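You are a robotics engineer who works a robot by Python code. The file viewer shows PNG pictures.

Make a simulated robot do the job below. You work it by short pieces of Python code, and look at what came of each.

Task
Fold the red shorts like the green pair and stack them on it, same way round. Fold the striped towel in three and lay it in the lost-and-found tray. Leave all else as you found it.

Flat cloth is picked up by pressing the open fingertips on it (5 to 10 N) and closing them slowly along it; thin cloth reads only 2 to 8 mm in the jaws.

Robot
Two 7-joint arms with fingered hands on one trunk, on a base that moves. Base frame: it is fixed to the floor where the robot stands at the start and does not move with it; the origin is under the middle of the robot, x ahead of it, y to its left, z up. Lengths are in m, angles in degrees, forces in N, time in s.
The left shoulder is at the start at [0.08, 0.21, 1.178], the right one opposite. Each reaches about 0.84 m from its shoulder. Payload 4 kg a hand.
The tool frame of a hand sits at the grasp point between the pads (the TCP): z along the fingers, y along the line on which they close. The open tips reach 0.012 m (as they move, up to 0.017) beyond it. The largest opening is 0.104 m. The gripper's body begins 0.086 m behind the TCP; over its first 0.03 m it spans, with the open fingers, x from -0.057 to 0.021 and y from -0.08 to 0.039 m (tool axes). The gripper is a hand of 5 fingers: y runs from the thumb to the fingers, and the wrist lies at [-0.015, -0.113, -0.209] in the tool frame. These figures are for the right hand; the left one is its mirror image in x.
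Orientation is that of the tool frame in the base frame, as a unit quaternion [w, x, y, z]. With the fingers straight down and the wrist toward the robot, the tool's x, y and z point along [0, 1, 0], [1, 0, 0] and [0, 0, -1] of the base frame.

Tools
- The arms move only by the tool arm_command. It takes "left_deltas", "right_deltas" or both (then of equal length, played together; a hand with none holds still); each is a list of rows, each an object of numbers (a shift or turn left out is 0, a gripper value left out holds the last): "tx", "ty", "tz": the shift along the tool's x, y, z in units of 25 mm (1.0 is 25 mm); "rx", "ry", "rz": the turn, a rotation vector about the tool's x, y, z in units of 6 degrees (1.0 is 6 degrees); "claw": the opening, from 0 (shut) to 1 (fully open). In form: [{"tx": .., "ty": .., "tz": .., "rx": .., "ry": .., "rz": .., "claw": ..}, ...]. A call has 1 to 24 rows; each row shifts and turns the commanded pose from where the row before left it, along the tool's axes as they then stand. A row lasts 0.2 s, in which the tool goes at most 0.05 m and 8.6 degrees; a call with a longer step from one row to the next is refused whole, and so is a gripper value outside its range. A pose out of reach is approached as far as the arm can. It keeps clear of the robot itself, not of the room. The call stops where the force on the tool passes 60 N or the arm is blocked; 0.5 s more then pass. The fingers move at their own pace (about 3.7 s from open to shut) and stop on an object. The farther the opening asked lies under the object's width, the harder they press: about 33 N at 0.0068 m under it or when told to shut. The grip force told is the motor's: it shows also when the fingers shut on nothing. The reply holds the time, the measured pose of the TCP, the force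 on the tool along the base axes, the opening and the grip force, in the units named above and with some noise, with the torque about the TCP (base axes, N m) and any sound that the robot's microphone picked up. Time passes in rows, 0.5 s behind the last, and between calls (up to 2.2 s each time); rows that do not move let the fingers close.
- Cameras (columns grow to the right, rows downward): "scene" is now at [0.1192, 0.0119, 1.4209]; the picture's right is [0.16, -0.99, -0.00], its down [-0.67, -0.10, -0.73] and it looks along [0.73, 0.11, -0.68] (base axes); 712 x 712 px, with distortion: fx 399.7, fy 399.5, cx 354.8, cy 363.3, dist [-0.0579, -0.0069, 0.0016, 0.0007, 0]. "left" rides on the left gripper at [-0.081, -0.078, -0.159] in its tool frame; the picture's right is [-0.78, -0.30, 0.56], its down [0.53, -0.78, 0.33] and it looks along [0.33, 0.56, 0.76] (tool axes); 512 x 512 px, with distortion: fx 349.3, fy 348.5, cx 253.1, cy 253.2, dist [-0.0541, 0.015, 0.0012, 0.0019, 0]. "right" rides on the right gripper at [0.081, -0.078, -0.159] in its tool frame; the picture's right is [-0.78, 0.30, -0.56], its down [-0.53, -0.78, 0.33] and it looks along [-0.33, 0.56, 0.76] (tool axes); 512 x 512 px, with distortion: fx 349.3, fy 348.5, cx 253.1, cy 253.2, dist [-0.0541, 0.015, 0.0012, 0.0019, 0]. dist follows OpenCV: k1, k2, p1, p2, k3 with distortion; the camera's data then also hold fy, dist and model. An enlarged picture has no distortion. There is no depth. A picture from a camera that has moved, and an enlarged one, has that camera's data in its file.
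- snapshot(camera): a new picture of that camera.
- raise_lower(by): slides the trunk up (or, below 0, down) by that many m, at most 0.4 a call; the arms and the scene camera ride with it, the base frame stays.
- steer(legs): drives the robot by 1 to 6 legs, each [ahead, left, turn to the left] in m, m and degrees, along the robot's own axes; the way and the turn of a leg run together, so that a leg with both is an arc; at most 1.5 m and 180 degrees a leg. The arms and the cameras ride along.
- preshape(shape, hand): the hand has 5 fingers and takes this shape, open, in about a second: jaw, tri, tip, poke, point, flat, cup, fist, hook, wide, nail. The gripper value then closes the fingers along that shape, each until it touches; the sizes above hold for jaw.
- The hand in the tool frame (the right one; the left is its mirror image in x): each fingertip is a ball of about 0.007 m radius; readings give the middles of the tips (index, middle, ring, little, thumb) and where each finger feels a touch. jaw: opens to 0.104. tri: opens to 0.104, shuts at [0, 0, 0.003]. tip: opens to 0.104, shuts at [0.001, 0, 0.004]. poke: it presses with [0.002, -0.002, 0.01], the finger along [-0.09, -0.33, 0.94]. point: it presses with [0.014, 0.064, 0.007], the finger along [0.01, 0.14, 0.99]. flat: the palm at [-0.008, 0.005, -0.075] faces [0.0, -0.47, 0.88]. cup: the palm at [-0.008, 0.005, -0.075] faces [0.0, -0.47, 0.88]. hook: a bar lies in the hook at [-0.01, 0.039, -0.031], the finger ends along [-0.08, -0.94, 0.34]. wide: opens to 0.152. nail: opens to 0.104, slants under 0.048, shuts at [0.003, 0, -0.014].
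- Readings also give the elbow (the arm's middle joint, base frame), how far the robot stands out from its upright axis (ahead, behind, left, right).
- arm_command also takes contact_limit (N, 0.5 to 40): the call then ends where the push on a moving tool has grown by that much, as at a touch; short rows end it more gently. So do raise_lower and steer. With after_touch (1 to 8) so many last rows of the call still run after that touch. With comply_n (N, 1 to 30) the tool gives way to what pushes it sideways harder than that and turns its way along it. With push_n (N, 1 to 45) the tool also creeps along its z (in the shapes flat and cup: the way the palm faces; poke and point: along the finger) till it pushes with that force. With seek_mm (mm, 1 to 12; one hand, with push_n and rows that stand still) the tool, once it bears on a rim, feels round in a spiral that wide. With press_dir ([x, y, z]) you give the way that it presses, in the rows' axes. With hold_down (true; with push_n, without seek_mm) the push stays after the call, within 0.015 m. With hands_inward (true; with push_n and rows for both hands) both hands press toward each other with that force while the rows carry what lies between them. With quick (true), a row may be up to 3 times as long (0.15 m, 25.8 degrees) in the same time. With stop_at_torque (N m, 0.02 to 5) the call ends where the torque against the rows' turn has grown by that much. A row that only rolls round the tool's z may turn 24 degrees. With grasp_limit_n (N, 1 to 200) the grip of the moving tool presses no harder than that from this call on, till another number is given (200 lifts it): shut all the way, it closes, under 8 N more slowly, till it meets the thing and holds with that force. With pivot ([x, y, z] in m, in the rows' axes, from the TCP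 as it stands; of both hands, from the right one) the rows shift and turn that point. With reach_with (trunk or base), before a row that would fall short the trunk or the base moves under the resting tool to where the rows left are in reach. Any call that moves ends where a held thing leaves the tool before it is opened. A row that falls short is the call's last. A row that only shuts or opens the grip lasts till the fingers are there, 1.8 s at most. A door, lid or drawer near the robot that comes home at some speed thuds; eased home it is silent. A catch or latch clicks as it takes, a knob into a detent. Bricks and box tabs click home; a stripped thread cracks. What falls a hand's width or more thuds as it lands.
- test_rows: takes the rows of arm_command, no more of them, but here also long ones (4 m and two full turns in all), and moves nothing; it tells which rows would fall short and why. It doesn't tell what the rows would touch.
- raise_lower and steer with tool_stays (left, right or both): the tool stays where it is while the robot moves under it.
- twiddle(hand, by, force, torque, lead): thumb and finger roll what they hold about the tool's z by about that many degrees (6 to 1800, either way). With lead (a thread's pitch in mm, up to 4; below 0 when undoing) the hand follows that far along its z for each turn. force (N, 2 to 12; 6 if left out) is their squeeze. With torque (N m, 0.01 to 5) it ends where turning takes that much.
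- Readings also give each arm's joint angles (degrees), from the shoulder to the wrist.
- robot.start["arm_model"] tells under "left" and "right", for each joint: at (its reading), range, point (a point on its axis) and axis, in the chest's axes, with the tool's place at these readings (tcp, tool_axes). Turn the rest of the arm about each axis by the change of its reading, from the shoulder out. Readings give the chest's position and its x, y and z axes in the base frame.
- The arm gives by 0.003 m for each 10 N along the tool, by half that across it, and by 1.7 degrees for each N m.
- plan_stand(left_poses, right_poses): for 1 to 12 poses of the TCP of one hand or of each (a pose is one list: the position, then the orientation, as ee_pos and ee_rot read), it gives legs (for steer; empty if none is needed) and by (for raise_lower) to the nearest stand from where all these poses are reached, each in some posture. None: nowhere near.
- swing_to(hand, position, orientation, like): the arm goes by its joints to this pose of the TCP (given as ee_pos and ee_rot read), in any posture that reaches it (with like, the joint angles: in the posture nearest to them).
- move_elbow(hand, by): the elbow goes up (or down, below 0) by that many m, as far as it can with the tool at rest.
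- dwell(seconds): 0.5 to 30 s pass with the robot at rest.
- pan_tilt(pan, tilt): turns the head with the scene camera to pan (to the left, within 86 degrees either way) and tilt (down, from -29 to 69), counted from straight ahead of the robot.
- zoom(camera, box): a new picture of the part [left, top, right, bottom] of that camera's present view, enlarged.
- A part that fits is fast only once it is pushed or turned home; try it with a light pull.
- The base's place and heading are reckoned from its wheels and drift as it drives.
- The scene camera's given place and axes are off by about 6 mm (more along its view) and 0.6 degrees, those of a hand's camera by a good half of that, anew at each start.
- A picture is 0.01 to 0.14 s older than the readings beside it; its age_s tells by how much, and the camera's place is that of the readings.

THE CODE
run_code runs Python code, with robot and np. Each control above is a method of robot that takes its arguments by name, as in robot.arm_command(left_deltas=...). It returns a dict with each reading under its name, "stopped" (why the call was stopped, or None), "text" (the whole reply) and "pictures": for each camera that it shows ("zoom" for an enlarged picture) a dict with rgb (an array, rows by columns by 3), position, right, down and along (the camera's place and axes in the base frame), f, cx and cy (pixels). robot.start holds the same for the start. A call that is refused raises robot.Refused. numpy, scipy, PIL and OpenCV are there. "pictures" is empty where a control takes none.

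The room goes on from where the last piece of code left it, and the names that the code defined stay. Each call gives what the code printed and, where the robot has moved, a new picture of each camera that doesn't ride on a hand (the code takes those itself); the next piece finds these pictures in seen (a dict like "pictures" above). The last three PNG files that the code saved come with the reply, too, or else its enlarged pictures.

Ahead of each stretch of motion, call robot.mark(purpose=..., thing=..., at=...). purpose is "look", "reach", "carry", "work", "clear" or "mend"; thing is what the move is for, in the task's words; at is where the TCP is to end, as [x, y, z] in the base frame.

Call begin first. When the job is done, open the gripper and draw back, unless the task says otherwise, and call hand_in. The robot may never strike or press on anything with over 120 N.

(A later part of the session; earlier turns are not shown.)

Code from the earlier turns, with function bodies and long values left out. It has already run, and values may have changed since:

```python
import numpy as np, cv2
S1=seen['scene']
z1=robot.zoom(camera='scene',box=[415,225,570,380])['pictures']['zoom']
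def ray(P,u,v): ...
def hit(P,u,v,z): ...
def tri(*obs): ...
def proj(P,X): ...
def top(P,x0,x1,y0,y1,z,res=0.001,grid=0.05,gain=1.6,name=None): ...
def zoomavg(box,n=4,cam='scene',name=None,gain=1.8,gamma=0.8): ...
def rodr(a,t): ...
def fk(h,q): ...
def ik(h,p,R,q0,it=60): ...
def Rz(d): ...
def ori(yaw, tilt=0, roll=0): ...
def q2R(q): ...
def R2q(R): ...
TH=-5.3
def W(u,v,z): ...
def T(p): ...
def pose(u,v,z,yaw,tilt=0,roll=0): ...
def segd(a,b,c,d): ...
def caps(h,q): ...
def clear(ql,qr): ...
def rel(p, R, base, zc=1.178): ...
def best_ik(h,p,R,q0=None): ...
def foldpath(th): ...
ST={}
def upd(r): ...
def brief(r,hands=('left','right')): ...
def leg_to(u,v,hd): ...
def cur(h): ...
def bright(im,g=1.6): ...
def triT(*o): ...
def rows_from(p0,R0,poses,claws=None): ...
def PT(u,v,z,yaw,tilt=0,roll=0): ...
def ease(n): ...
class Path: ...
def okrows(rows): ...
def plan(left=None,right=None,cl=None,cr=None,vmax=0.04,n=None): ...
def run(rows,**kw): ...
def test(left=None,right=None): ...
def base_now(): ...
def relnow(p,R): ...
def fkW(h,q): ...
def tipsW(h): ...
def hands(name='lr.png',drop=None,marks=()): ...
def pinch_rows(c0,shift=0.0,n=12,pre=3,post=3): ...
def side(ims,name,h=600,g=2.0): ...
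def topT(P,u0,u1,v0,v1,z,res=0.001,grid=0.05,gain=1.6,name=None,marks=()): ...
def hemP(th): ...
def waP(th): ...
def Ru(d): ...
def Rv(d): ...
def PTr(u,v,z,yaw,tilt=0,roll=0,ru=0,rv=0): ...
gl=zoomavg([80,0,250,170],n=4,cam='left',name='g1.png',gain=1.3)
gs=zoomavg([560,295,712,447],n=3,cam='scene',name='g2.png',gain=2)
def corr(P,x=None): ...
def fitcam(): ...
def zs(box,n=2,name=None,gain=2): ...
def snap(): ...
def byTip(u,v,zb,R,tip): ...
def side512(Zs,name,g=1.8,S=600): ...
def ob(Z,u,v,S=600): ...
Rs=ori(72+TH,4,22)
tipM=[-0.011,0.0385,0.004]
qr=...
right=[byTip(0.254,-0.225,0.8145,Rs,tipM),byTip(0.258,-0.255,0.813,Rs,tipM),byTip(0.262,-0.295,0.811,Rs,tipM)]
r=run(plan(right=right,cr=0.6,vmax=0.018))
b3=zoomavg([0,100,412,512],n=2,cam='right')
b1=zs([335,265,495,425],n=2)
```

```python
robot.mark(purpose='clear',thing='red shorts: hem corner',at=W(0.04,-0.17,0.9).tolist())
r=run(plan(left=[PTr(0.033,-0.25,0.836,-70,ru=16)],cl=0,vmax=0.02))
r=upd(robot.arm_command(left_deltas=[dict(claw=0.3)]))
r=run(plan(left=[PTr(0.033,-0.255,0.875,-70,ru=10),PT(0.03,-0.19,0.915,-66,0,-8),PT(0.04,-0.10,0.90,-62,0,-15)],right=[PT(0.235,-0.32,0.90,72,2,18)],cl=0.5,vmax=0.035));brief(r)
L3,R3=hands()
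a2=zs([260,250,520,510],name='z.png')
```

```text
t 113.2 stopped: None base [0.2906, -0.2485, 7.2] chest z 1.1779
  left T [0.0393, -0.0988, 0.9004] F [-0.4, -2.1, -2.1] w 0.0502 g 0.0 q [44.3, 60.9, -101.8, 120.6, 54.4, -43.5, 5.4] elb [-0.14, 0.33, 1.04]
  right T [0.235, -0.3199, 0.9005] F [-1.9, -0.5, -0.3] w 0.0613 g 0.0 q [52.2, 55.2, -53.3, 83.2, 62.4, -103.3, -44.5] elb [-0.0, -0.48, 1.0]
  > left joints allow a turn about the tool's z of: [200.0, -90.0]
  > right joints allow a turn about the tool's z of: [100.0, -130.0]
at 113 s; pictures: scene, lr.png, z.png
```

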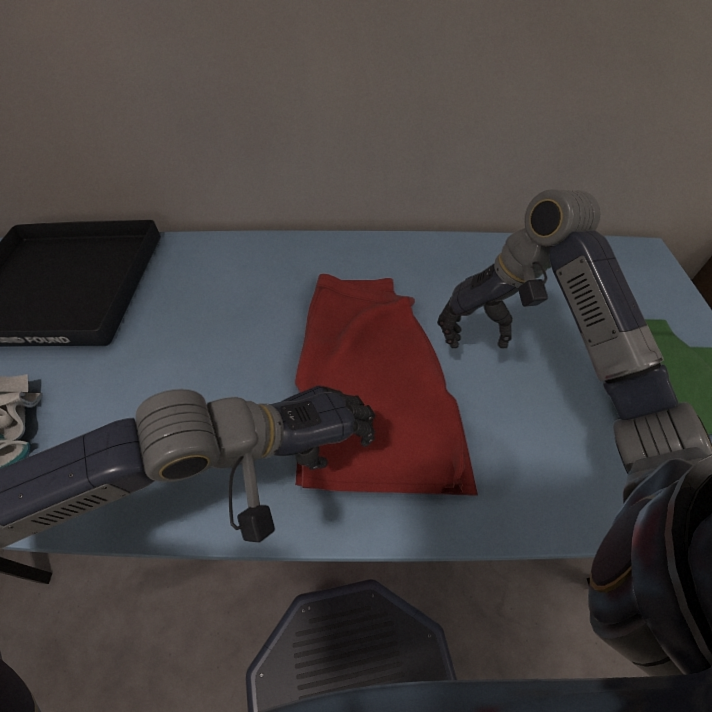

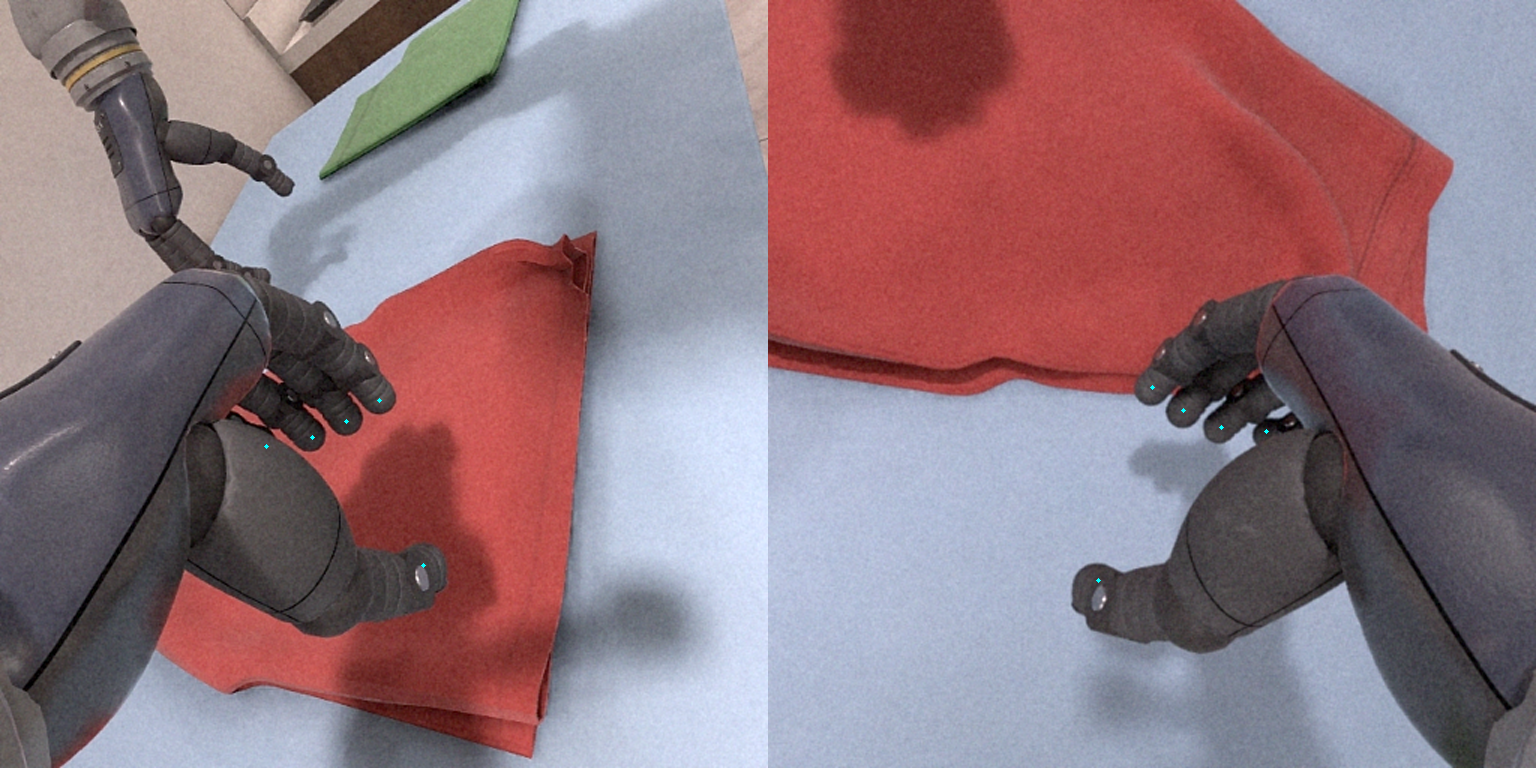

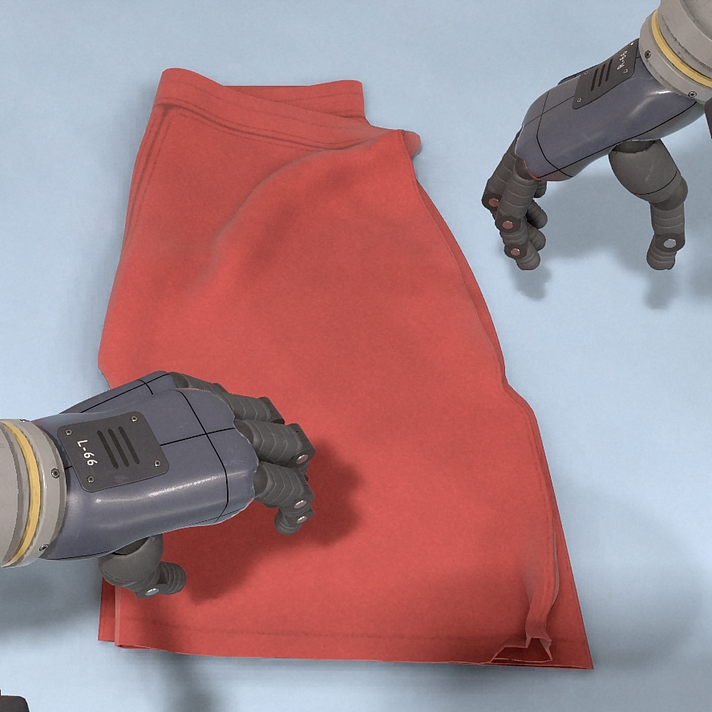

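```python
z1c=corr(z1);gsc=corr(gs)
gl2=zoomavg([200,0,360,160],n=4,cam='left',name='g1.png',gain=1.3)
print('far-left',triT((z1c,57,266),(gsc,92,122),(gl,49,436)))
print('band right',triT((z1c,283,216),(gsc,483,135),(gl,132,225)))
print('seam right',triT((z1c,322,241),(gsc,526,199),(gl,175,190)))
print('near-left',triT((z1c,290,476),(gl,428,203)))
for z in(0.81,0.815,0.82,0.825):
    print(z,{n:T(hit(z1c,u,v,z))[:2].round(3).tolist() for n,(u,v) in dict(FL=(57,266),BR=(283,216),NL=(290,476),NR=(653,383),hemUp=(460,240),hemLow=(490,248),hemX=(375,257)).items()})
topT(a2,-0.06,0.54,-0.36,0.08,0.812,res=0.0008,gain=2,name='t.png');
```

```text
far-left ([0.3706, -0.5811, 0.8219], [0.0034, 0.0043, 0.0015])
band right ([0.3703, -0.7698, 0.8182], [0.0031, 0.0022, 0.0016])
seam right ([0.33, -0.7716, 0.8179], [0.0035, 0.0027, 0.0017])
near-left ([0.1221, -0.5884, 0.8117], [0.0011, 0.0011])
0.81 {'FL': [0.389, -0.598], 'BR': [0.383, -0.785], 'NL': [0.125, -0.591], 'NR': [0.111, -0.862], 'hemUp': [0.303, -0.878], 'hemLow': [0.285, -0.889], 'hemX': [0.309, -0.807]}
0.815 {'FL': [0.382, -0.593], 'BR': [0.376, -0.779], 'NL': [0.12, -0.586], 'NR': [0.106, -0.854], 'hemUp': [0.296, -0.87], 'hemLow': [0.279, -0.881], 'hemX': [0.302, -0.8]}
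0.82 {'FL': [0.375, -0.588], 'BR': [0.369, -0.772], 'NL': [0.115, -0.58], 'NR': [0.101, -0.847], 'hemUp': [0.29, -0.862], 'hemLow': [0.273, -0.874], 'hemX': [0.296, -0.793]}
0.825 {'FL': [0.368, -0.582], 'BR': [0.361, -0.765], 'NL': [0.11, -0.575], 'NR': [0.096, -0.839], 'hemUp': [0.283, -0.855], 'hemLow': [0.266, -0.866], 'hemX': [0.289, -0.786]}
at 113 s; pictures: g1.png, t.png
```

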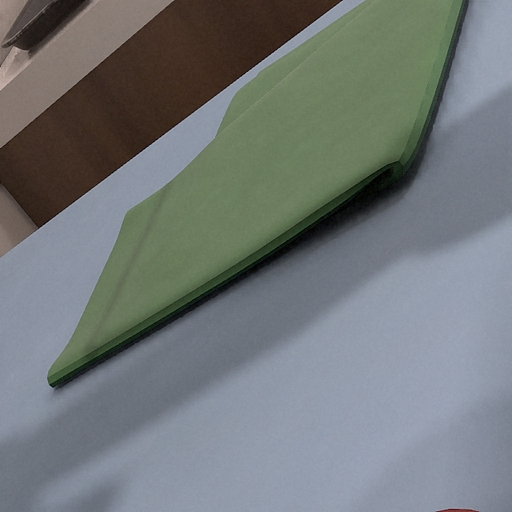

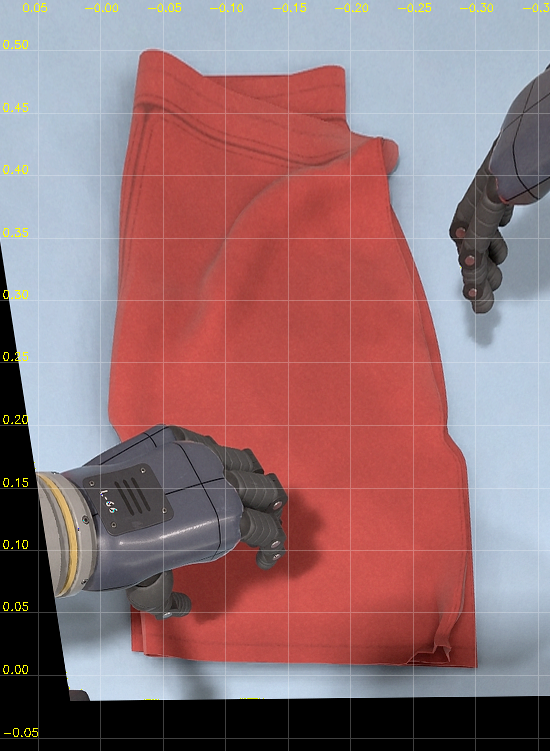

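```python
print('tilt check',ori(0,5)[:,2].round(3))
GL=dict(yaw=-11,tilt=5);GR=dict(yaw=5,tilt=-5)
# wrists lean outward: left tool z must point to -v, right to +v
for nm,G,sg in(('L',GL,-1),('R',GR,1)):
    if np.sign(ori(0,G['tilt'])[1,2])!=sg:G['tilt']*=-1
print(GL,GR)
left=[PT(0.15,-0.05,0.90,-35,0,-6),PT(0.224,-0.043,0.845,**GL)]
right=[PT(0.225,-0.29,0.895,35,0,8),PT(0.214,-0.247,0.845,**GR)]
rows=plan(left=left,right=right,cl=0.74,cr=0.74,vmax=0.035)
print(robot.test_rows(**rows)['text'][:400])
ql,e1=ik('left',*relnow(*left[-1]),ST['left_joint angles']);qr,e2=ik('right',*relnow(*right[-1]),ST['right_joint angles']);print(clear(ql,qr))
print(T(left[-1][0]+left[-1][1]@[-0.081,-0.078,-0.159]),T(right[-1][0]+right[-1][1]@[0.081,-0.078,-0.159]))
print('counter',[T(hit(corr(S1),u,v,0.9)).round(2) for u,v in((637,283),(505,207),(711,256))])
print('leg',[T(hit(corr(S1),u,v,0.0)).round(2) for u,v in((520,497),)],T(hit(corr(S1),595,362,0.77)).round(2))
```

```text
tilt check [ 0.     0.087 -0.996]
{'yaw': -11, 'tilt': -5} {'yaw': 5, 'tilt': 5}
every row is in reach
left fingertips at the last pose, as now bent (base frame): [[0.85, -0.229, 0.841], [0.855, -0.213, 0.839], [0.859, -0.197, 0.842], [0.866, -0.182, 0.852], [0.787, -0.205, 0.841]]
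right fingertips at the last pose, as now bent (base frame): [[0.83, -0.409, 0.841], [0.83, -0.426, 0.84], [0.83, -0.444, 0.842], [0.832, -0.46, 0.853], [0.753, -0.415, 0.841]]
(np.float64(0.043654604360357695), np.float64(0.1039020094594083))
[ 0.13468055 -0.09372298  1.01045457] [ 0.13047185 -0.18721846  1.01045457]
counter [array([ 0.02, -1.03,  0.9 ]), array([ 0.61, -1.07,  0.9 ]), array([ 0.04, -1.44,  0.9 ])]
leg [array([-0.03, -0.88,  0.  ])] [-0.07 -0.82  0.77]
at 113 s; pictures: scene
```

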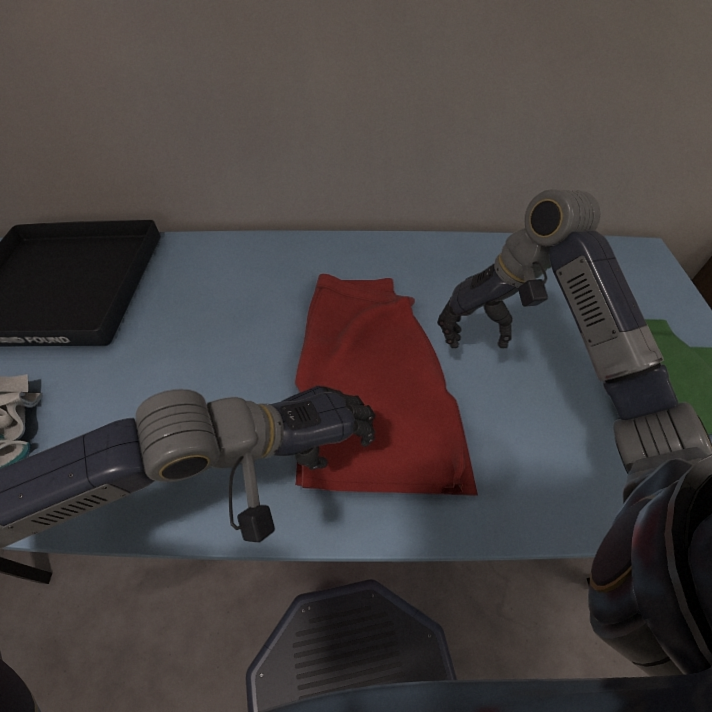

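```python
robot.mark(purpose='reach',thing='red shorts at the cross-fold line',at=W(0.224,-0.043,0.818).tolist())
r=run(rows);brief(r)
L3,R3=hands(drop=0.808)
a2=zs([260,250,520,510])
topT(a2,-0.06,0.54,-0.36,0.08,0.812,res=0.0008,gain=2,name='t.png',marks=[T(t) for h in('left','right') for t in tipsW(h)]);
```

```text
t 116.4 stopped: None base [0.2906, -0.2485, 7.2] chest z 1.1779
  left T [0.2243, -0.0443, 0.8448] F [-0.3, -1.8, 0.1] w 0.0775 g 0.1 q [19.8, 59.5, -83.3, 85.9, 37.0, -63.0, 46.3] elb [-0.06, 0.25, 1.02]
  right T [0.2138, -0.2472, 0.8439] F [0.4, 0.4, 1.9] w 0.0761 g 0.1 q [60.2, 17.6, -60.6, 111.4, 12.3, -81.9, 15.7] elb [-0.13, -0.38, 0.89]
  > left joints allow a turn about the tool's z of: [120.0, -130.0]
  > right joints allow a turn about the tool's z of: [60.0, -210.0]
at 116 s; pictures: scene, lr.png, t.png
```

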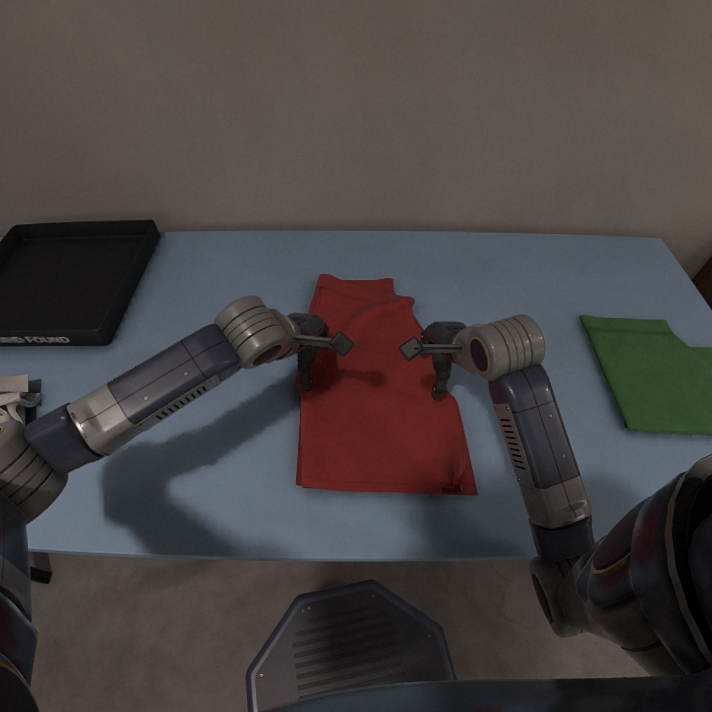

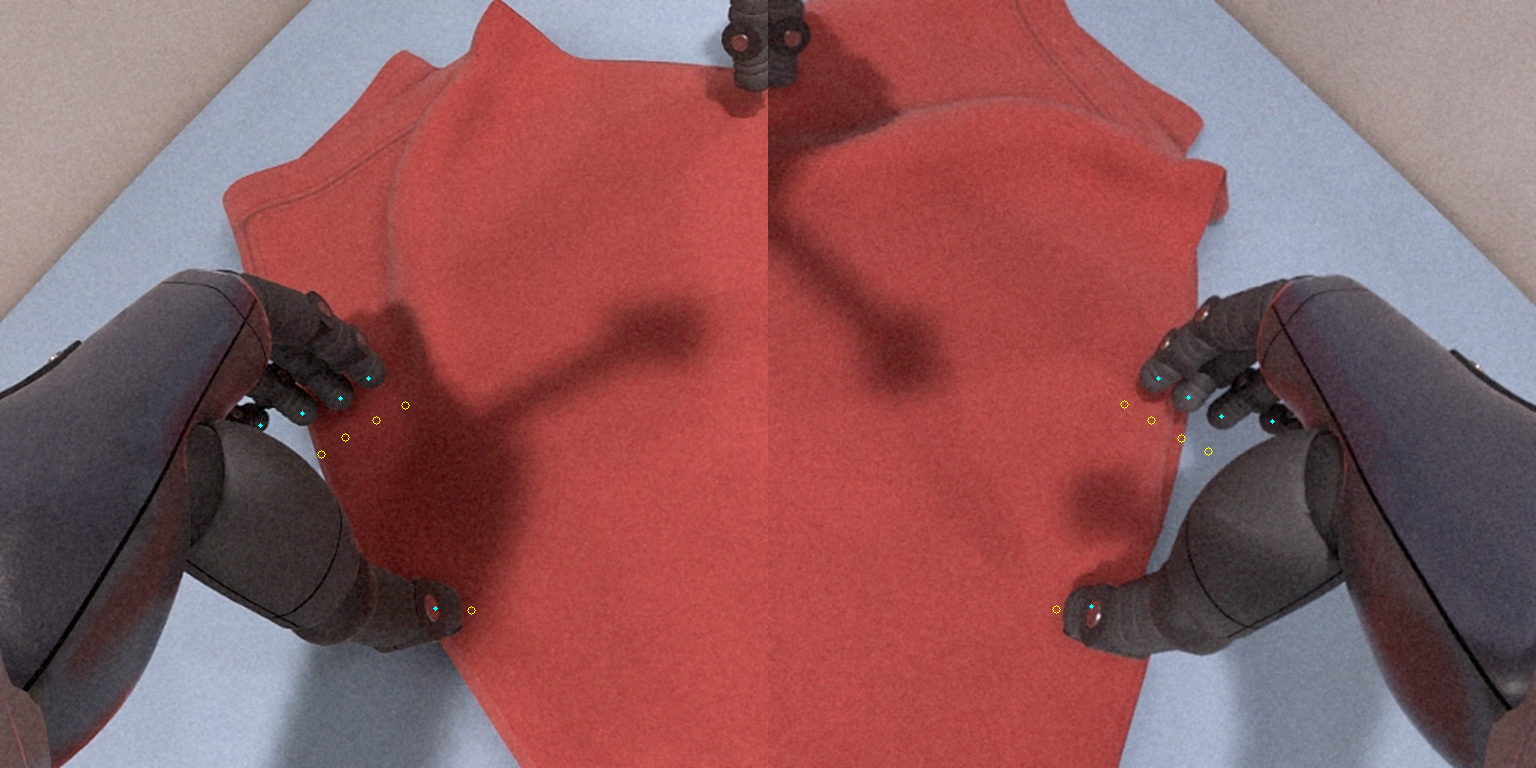

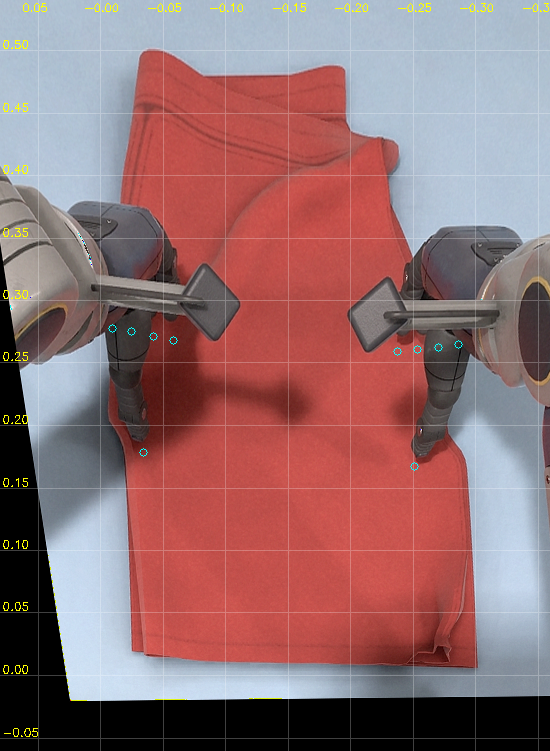

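```python
r=run(plan(left=[PT(0.222,-0.048,0.824,**GL)],right=[PT(0.214,-0.243,0.824,**GR)],vmax=0.012))
robot.mark(purpose='work',thing='red shorts: pinch the cross-fold line',at=W(0.222,-0.048,0.816).tolist())
rows=[dict(claw=0.74)]*7+[dict(claw=float(c)) for c in np.linspace(0.74,0.2,15)[1:]]
r=upd(robot.arm_command(left_deltas=rows,right_deltas=rows,push_n=8));brief(r)
print(r['left_fingertips'],r['right_fingertips'])
L3,R3=hands()
```

```text
t 126.4 stopped: None base [0.2906, -0.2485, 7.2] chest z 1.178
  left T [0.2234, -0.0492, 0.8141] F [0.7, -0.1, 8.1] w 0.0197 g 4.5 q [19.2, 55.7, -84.8, 83.2, 32.9, -59.3, 46.7] elb [-0.06, 0.25, 1.01]
  right T [0.2152, -0.2424, 0.8149] F [2.2, 3.4, 9.5] w 0.0175 g 2.2 q [61.6, 12.5, -61.5, 108.1, 8.9, -76.0, 12.6] elb [-0.15, -0.37, 0.88]
  > left_mean force: [1.15, -2.02, 7.22]
  > right_mean force: [0.39, 2.06, 7.35]
  > left joints allow a turn about the tool's z of: [120.0, -130.0]
  > right joints allow a turn about the tool's z of: [70.0, -210.0]
[[-0.0061, 0.0138, 0.0025], [0.011, 0.0148, 0.0025], [0.0281, 0.0141, -0.0003], [0.0419, 0.0151, -0.0122], [-0.0009, -0.0093, 0.0007]] [[0.0064, 0.0142, 0.0029], [-0.0111, 0.0159, 0.0023], [-0.028, 0.0115, 0.001], [-0.0408, 0.0138, -0.0122], [0.0013, -0.0098, 0.001]]
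at 127 s; pictures: scene, lr.png
```

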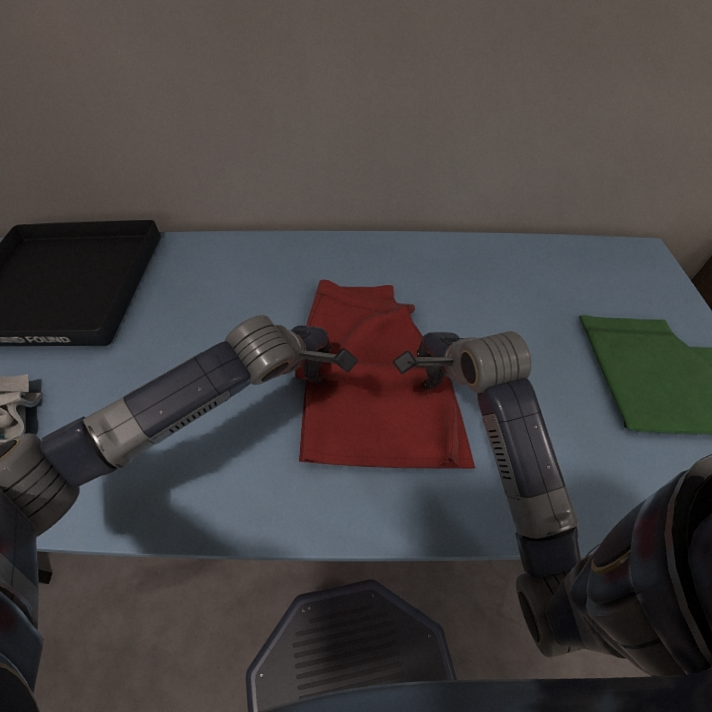

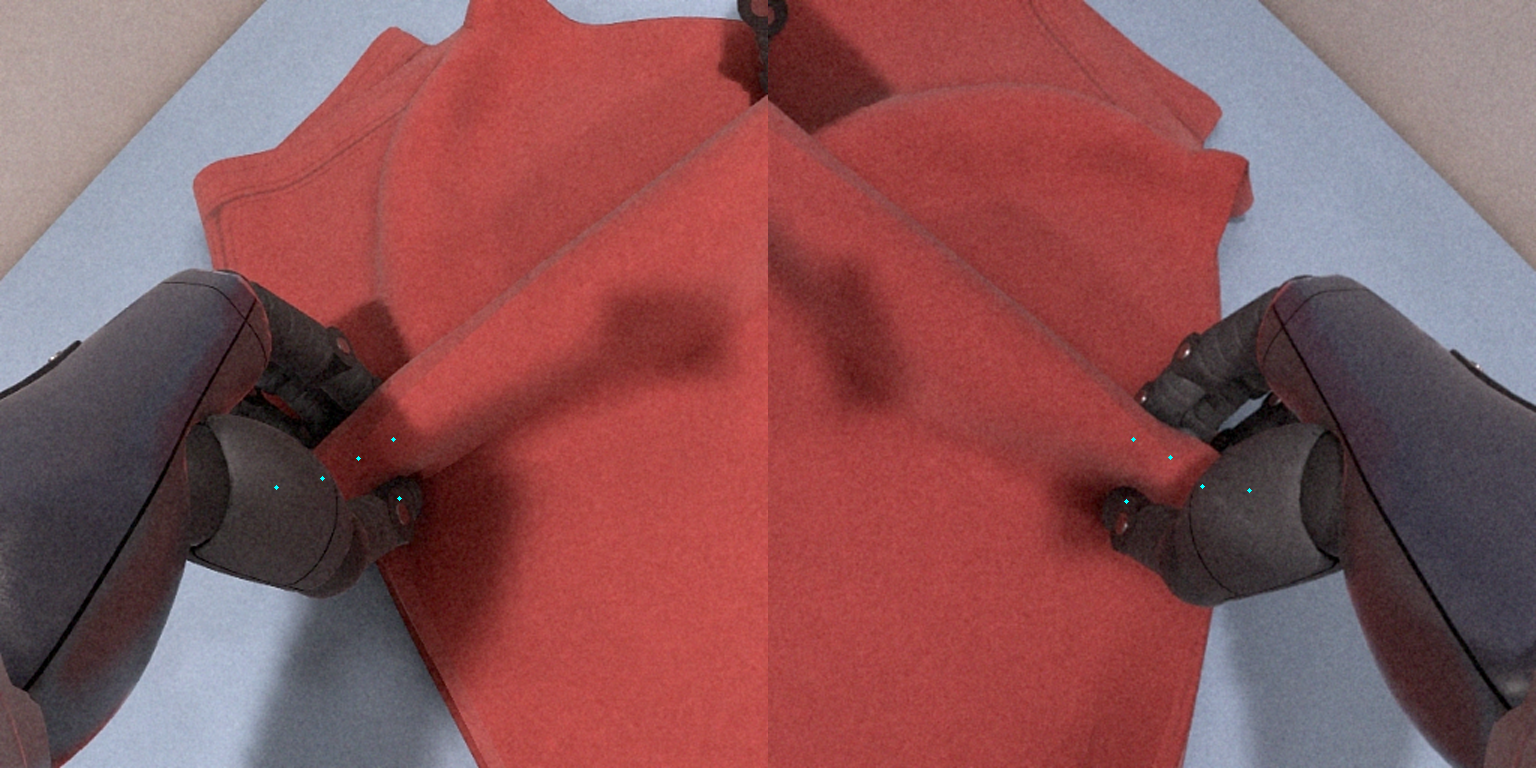

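```python
rows=[dict(claw=c) for c in (0.14,0.08,0.0,0.0,0.0)]
r=upd(robot.arm_command(left_deltas=rows,right_deltas=rows,push_n=6));brief(r)
if r['stopped']: r=upd(robot.arm_command(left_deltas=[dict(claw=0.0)],right_deltas=[dict(claw=0.0)]));brief(r)
robot.mark(purpose='carry',thing='red shorts',at=W(0.2,-0.048,1.09).tolist())
r=run(plan(left=[PT(0.222,-0.047,0.90,**GL)],right=[PT(0.214,-0.244,0.90,**GR)],cl=0,cr=0,vmax=0.02));brief(r)
L3,R3=hands()
```

```text
t 129.1 stopped: None base [0.2906, -0.2485, 7.2] chest z 1.178
  left T [0.2223, -0.0496, 0.8148] F [1.4, -2.7, 6.2] w 0.0081 g 33.1 q [19.3, 55.7, -84.8, 83.4, 33.0, -59.4, 46.7] elb [-0.06, 0.25, 1.01]
  right T [0.2146, -0.2417, 0.8158] F [1.7, 4.0, 6.2] w 0.0078 g 33.1 q [61.5, 12.8, -61.4, 108.2, 9.2, -76.3, 12.7] elb [-0.15, -0.37, 0.88]
  > left_mean force: [0.48, -1.17, 6.13]
  > right_mean force: [2.1, 3.84, 6.07]
  > left joints allow a turn about the tool's z of: [120.0, -130.0]
  > right joints allow a turn about the tool's z of: [70.0, -210.0]
t 130.8 stopped: None base [0.2906, -0.2485, 7.2] chest z 1.1777
  left T [0.2213, -0.047, 0.8963] F [0.2, -3.8, -3.2] w 0.0078 g 33.1 q [18.6, 63.8, -78.0, 89.6, 41.3, -70.6, 46.2] elb [-0.05, 0.25, 1.04]
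  right T [0.2146, -0.2446, 0.8983] F [-1.5, 4.9, 1.7] w 0.0057 g 33.5 q [52.4, 27.9, -54.4, 115.1, 18.1, -92.6, 22.7] elb [-0.09, -0.41, 0.91]
  > left joints allow a turn about the tool's z of: [130.0, -140.0]
  > right joints allow a turn about the tool's z of: [40.0, -210.0]
at 131 s; pictures: scene, lr.png
```

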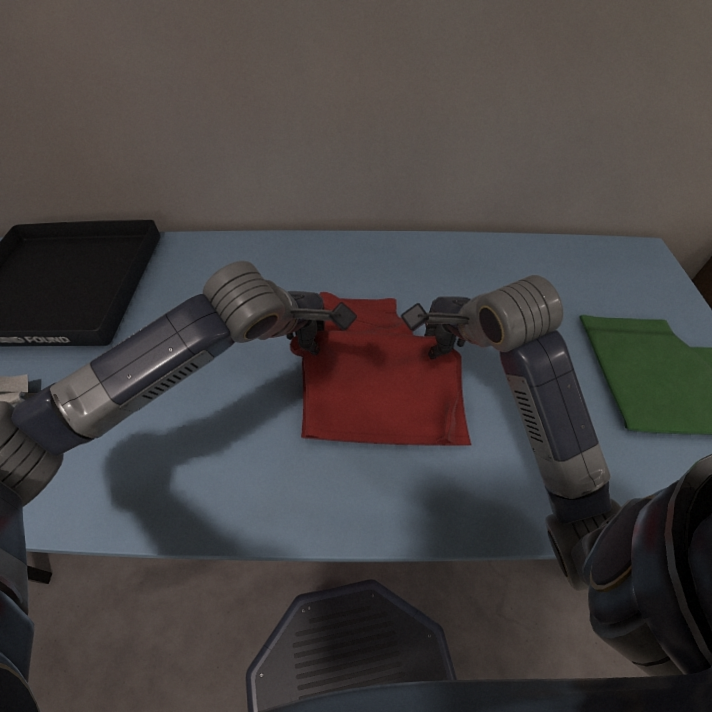

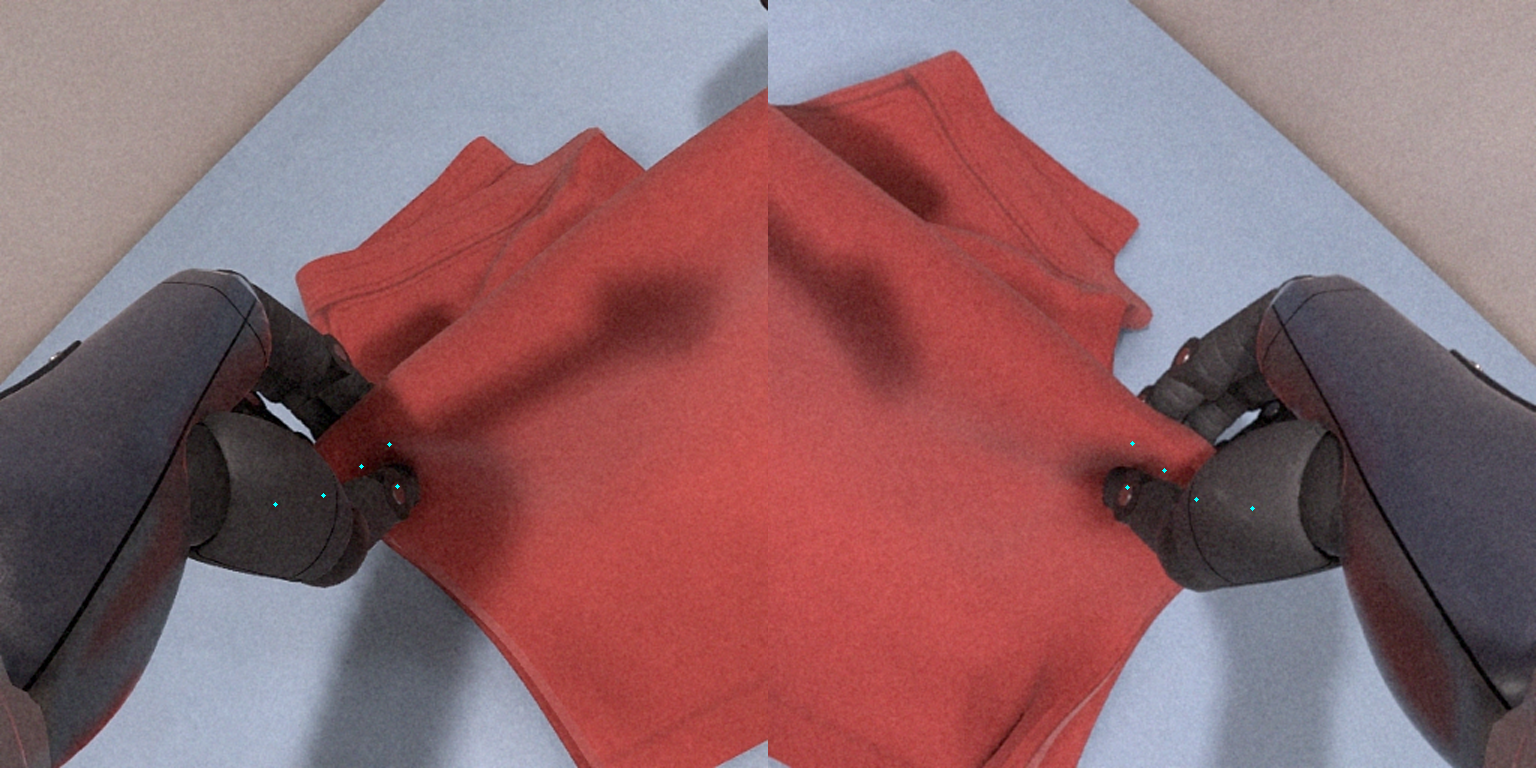

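```python
BF=(-0.39,-0.66,-4.0)
def pairF(u,z,rv=0,dv=0.0,du2=0.0):
    # world poses of both hands over the green pair
    return PTr(u+0.0035+du2,-0.626+dv,z,GL['yaw'],GL['tilt'],rv=rv),PTr(u-0.0035-du2,-0.8245+dv,z,GR['yaw'],GR['tilt'],rv=rv)
print((Rv(-20)@[0,0,-1]).round(2))
def via_base(pose,bto,bfrom):
    p,R=rel(pose[0],pose[1],bto);Q=Rz(bfrom[2]+TH);return Q@p+W(bfrom[0],bfrom[1],1.178),Q@R
pl_,pr_=pairF(0.20,1.10,rv=-18)
bn=base_now();tl=via_base(pl_,BF,bn);tr=via_base(pr_,BF,bn);print(T(tl[0]),T(tr[0]))
left=[PTr(0.222,-0.05,0.99,GL['yaw']+4,GL['tilt'],rv=-8),tl];right=[PTr(0.228,-0.2475,0.99,GR['yaw']+4,GR['tilt'],rv=-8),tr]
rows=plan(left=left,right=right,cl=0,cr=0,vmax=0.03)
pl=Path([cur('left')]+left,0.03);pr=Path([cur('right')]+right,0.03)
print([round(float(np.linalg.norm(pl(s)[0]-pr(s)[0])),4) for s in np.linspace(0,1,8)])
print(robot.test_rows(**rows)['text'][:100])
for (u,z,rv) in((0.39,1.07,-18),(0.28,0.96,-28),(0.155,0.85,-40)):
    a_,b_=pairF(u,z,rv);ql,e1=ik('left',*rel(*a_,BF),ST['left_joint angles']);qr,e2=ik('right',*rel(*b_,BF),ST['right_joint angles']);print(ql.round(),qr.round(),round(e1,3),round(e2,3),np.round(clear(ql,qr),3),fk('right',qr)[2][3].round(2))
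```

```text
[ 0.34 -0.03 -0.94]
[0.25947473 0.0739144  1.1       ] [ 0.30914004 -0.11839942  1.1       ]
[0.1978, 0.1983, 0.1979, 0.1961, 0.1951, 0.1955, 0.1968, 0.1986]
every row is in reach
left fingertips at the last pose, as now bent (base frame): [[0.879, -0.103, 1
[ 11.  86. -63.  43.  47. -54.  25.] [  9.  80. -41.  41.  38. -56.  11.] 0.0 0.0 [0.038 0.26 ] [ 0.37 -0.27 -0.07]
[ 29.  63. -77.  85.  13. -54.  54.] [ 28.  47. -53.  84.  17. -50.  25.] 0.0 0.0 [0.038 0.214] [ 0.26 -0.32 -0.21]
[  55.   34. -107.   99.  -41.  -49.   76.] [ 56.  -5. -57. 100.  23. -23. -27.] 0.0 0.0 [ 0.038 -0.012] [ 0.04 -0.19 -0.3 ]
at 131 s; pictures: scene
```

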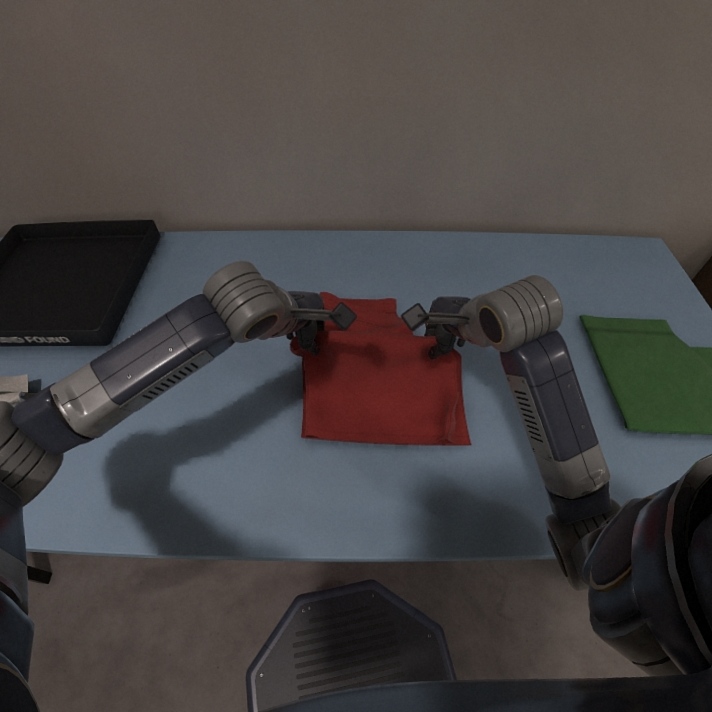

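```python
BF=(-0.39,-0.60,-4.0)
pl_,pr_=pairF(0.20,1.10,rv=-18)
tl=via_base(pl_,BF,bn);tr=via_base(pr_,BF,bn);print(T(tl[0]),T(tr[0]))
left=[PTr(0.235,-0.04,0.99,GL['yaw']+4,GL['tilt'],rv=-8),tl];right=[PTr(0.241,-0.238,0.99,GR['yaw']+4,GR['tilt'],rv=-8),tr]
r=run(plan(left=left,right=right,cl=0,cr=0,vmax=0.03));brief(r)
L3,R3=hands()
a2=zs([230,190,490,450],name='z.png')
```

```text
[0.27651565 0.01638522 1.1       ] [ 0.32618096 -0.17592861  1.1       ]
t 133.3 stopped: None base [0.2906, -0.2485, 7.2] chest z 1.1777
  left T [0.2773, 0.0166, 1.0996] F [0.0, -4.7, -2.6] w 0.0078 g 32.7 q [18.0, 83.3, -64.6, 93.1, 36.7, -85.4, 55.7] elb [-0.02, 0.26, 1.13]
  right T [0.3267, -0.1751, 1.1] F [-2.2, 4.2, -1.5] w 0.0049 g 33.3 q [33.6, 64.0, -38.5, 97.9, 39.4, -87.1, 19.3] elb [0.06, -0.42, 1.03]
  > left joints allow a turn about the tool's z of: [150.0, -120.0]
  > right joints allow a turn about the tool's z of: [60.0, -130.0]
at 135 s; pictures: scene, lr.png, z.png
```

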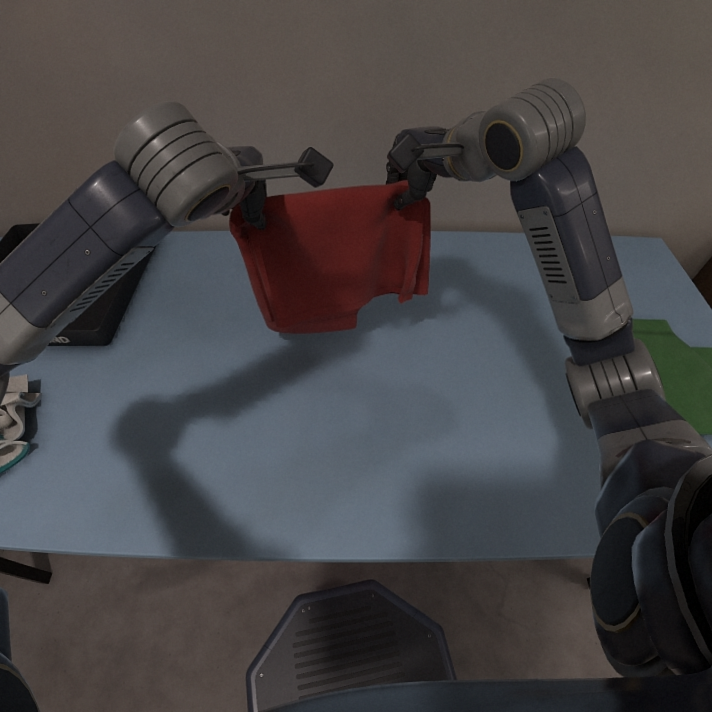

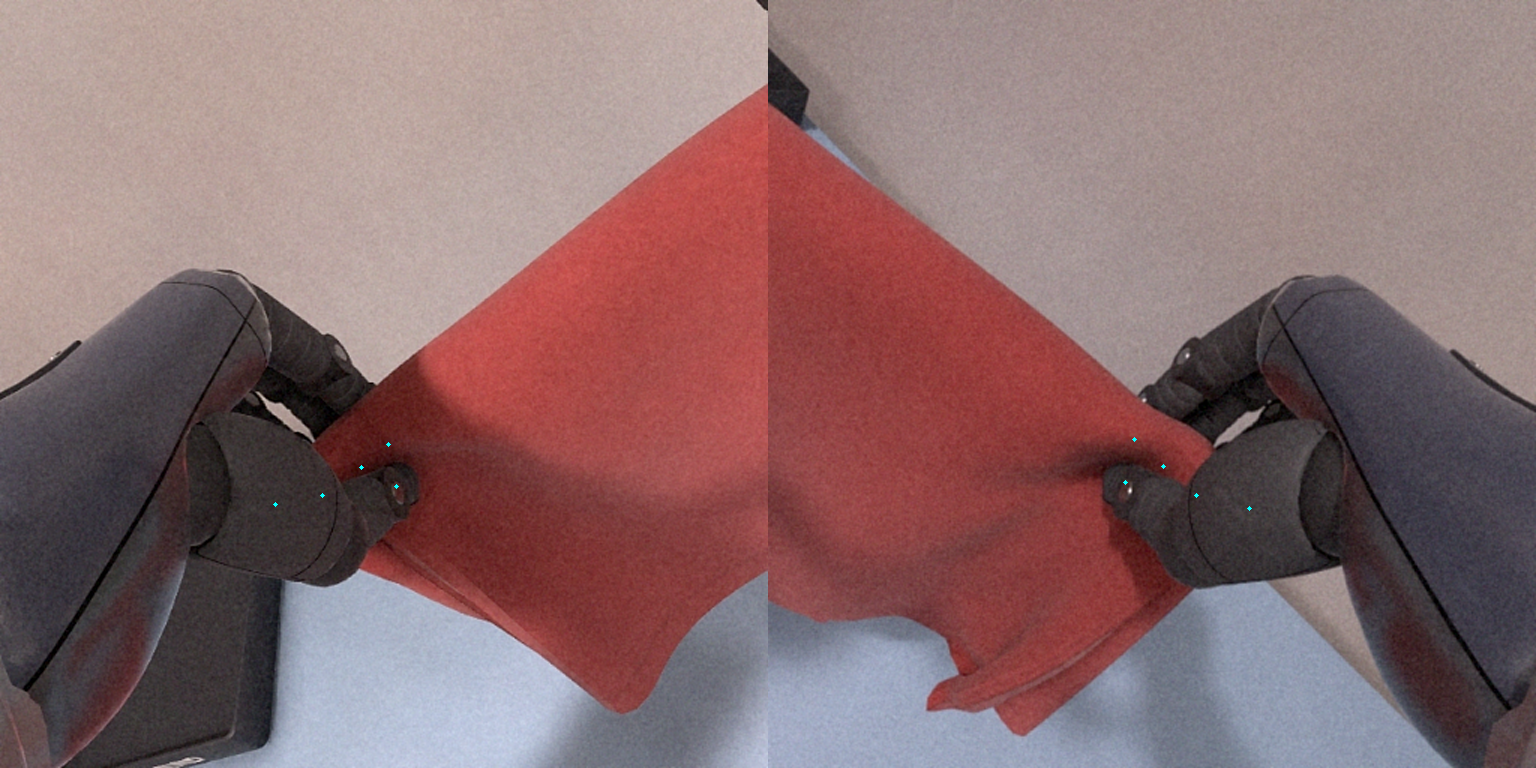

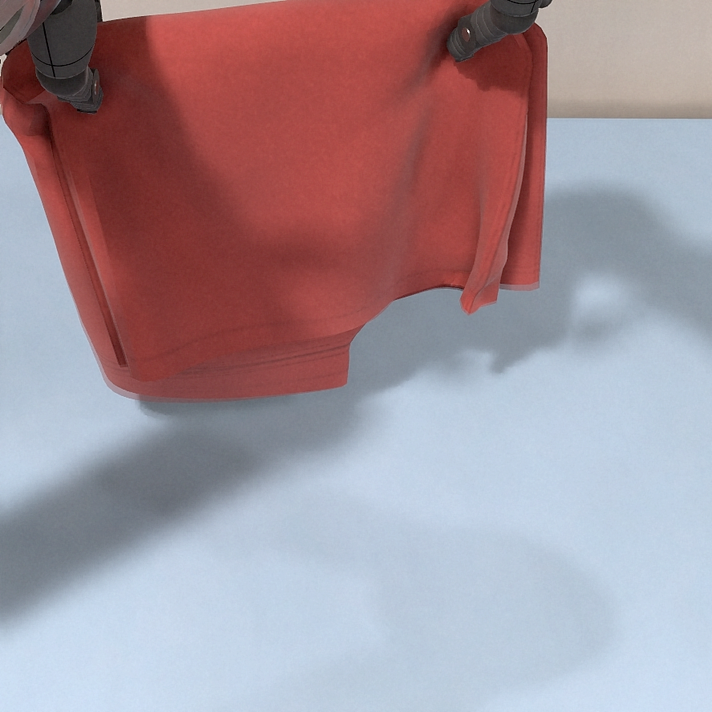

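```python
robot.mark(purpose='carry',thing='red shorts onto the green pair',at=W(0.158,-0.626,0.85).tolist())
r=upd(robot.steer(legs=[leg_to(*BF)]));brief(r);print(base_now())
r=upd(robot.pan_tilt(pan=-7,tilt=46))
L3,R3=hands()
```

```text
t 137.5 stopped: None base [0.1629, -0.6989, -9.1] chest z 1.1777
  left T [0.207, -0.6125, 1.0998] F [-1.7, -2.9, -2.5] w 0.0051 g 33.2 q [18.3, 83.2, -64.5, 93.2, 36.7, -85.4, 55.6] elb [-0.01, -0.29, 1.13]
  right T [0.2022, -0.8113, 1.0992] F [0.2, 1.5, -1.8] w 0.0049 g 32.9 q [33.5, 63.9, -38.6, 97.8, 39.1, -86.9, 19.4] elb [-0.12, -0.97, 1.03]
(np.float64(-0.3854785895315245), np.float64(-0.587518703542948), -3.8)
at 139 s; pictures: scene, lr.png
```

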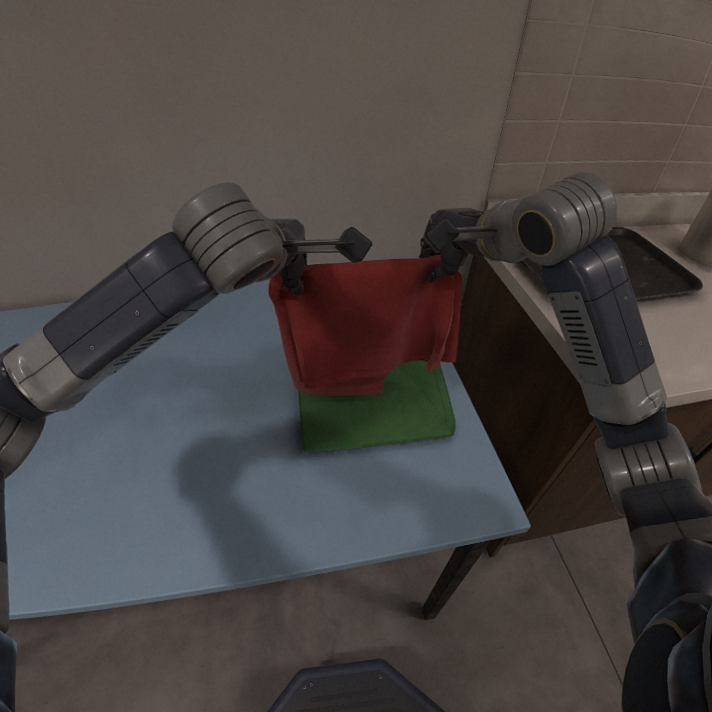

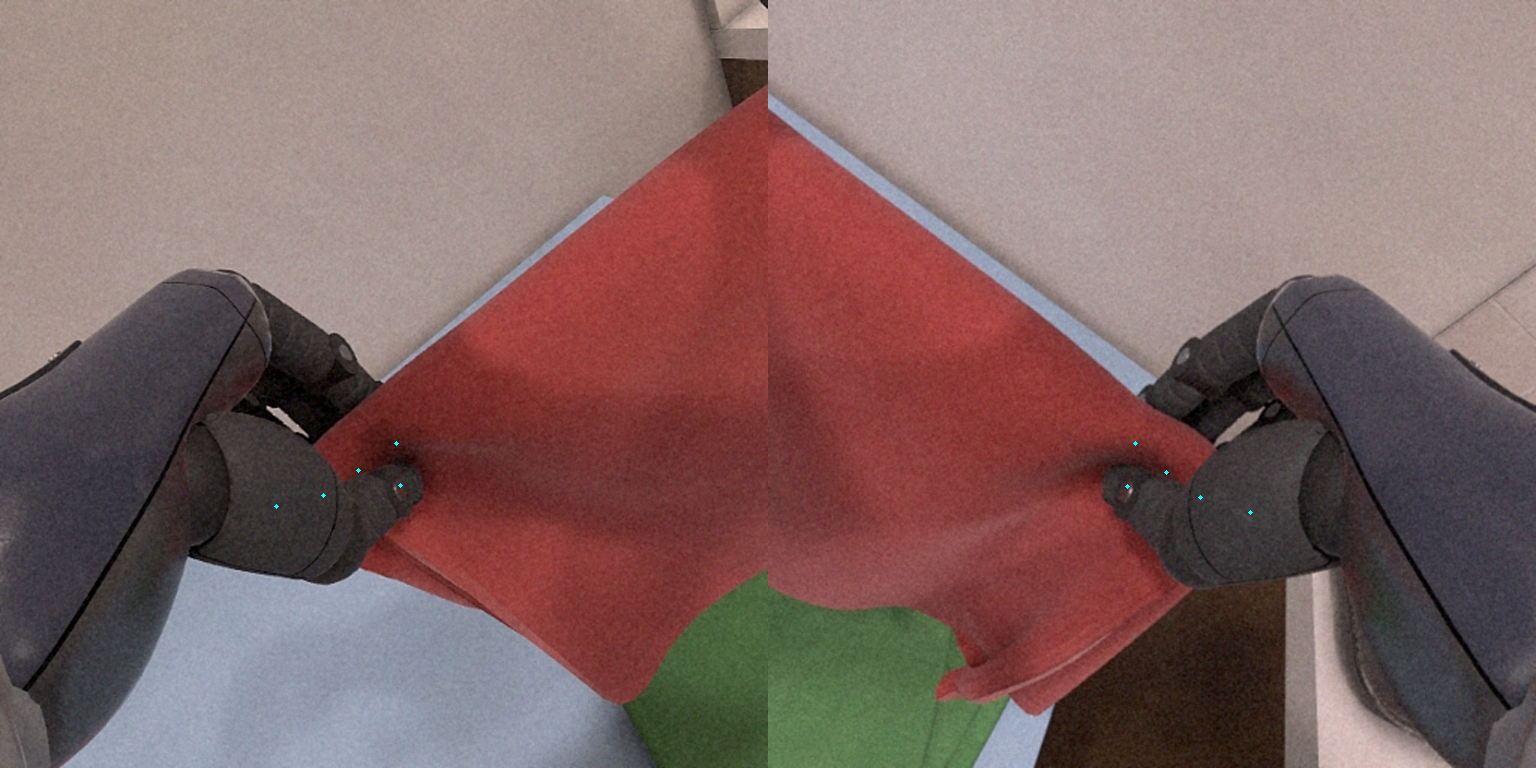

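```python
a2=zs([255,245,485,475],n=3,name='z.png')
Sx=snap()
topT(a2,0.0,0.45,-0.98,-0.5,0.817,res=0.0006,gain=2,name='t.png');
print('counter corner',T(hit(Sx,668,402,0.9)).round(3),T(hit(Sx,490,262,0.9)).round(3),'table corner',T(hit(Sx,529,525,0.8)).round(3),T(hit(Sx,100,603,0.8)).round(3))
```

```text
counter corner [ 0.044 -1.217  0.9  ] [ 0.518 -1.091  0.9  ] table corner [-0.072 -0.923  0.8  ] [-0.072 -0.275  0.8  ]
at 141 s; pictures: z.png, t.png
```

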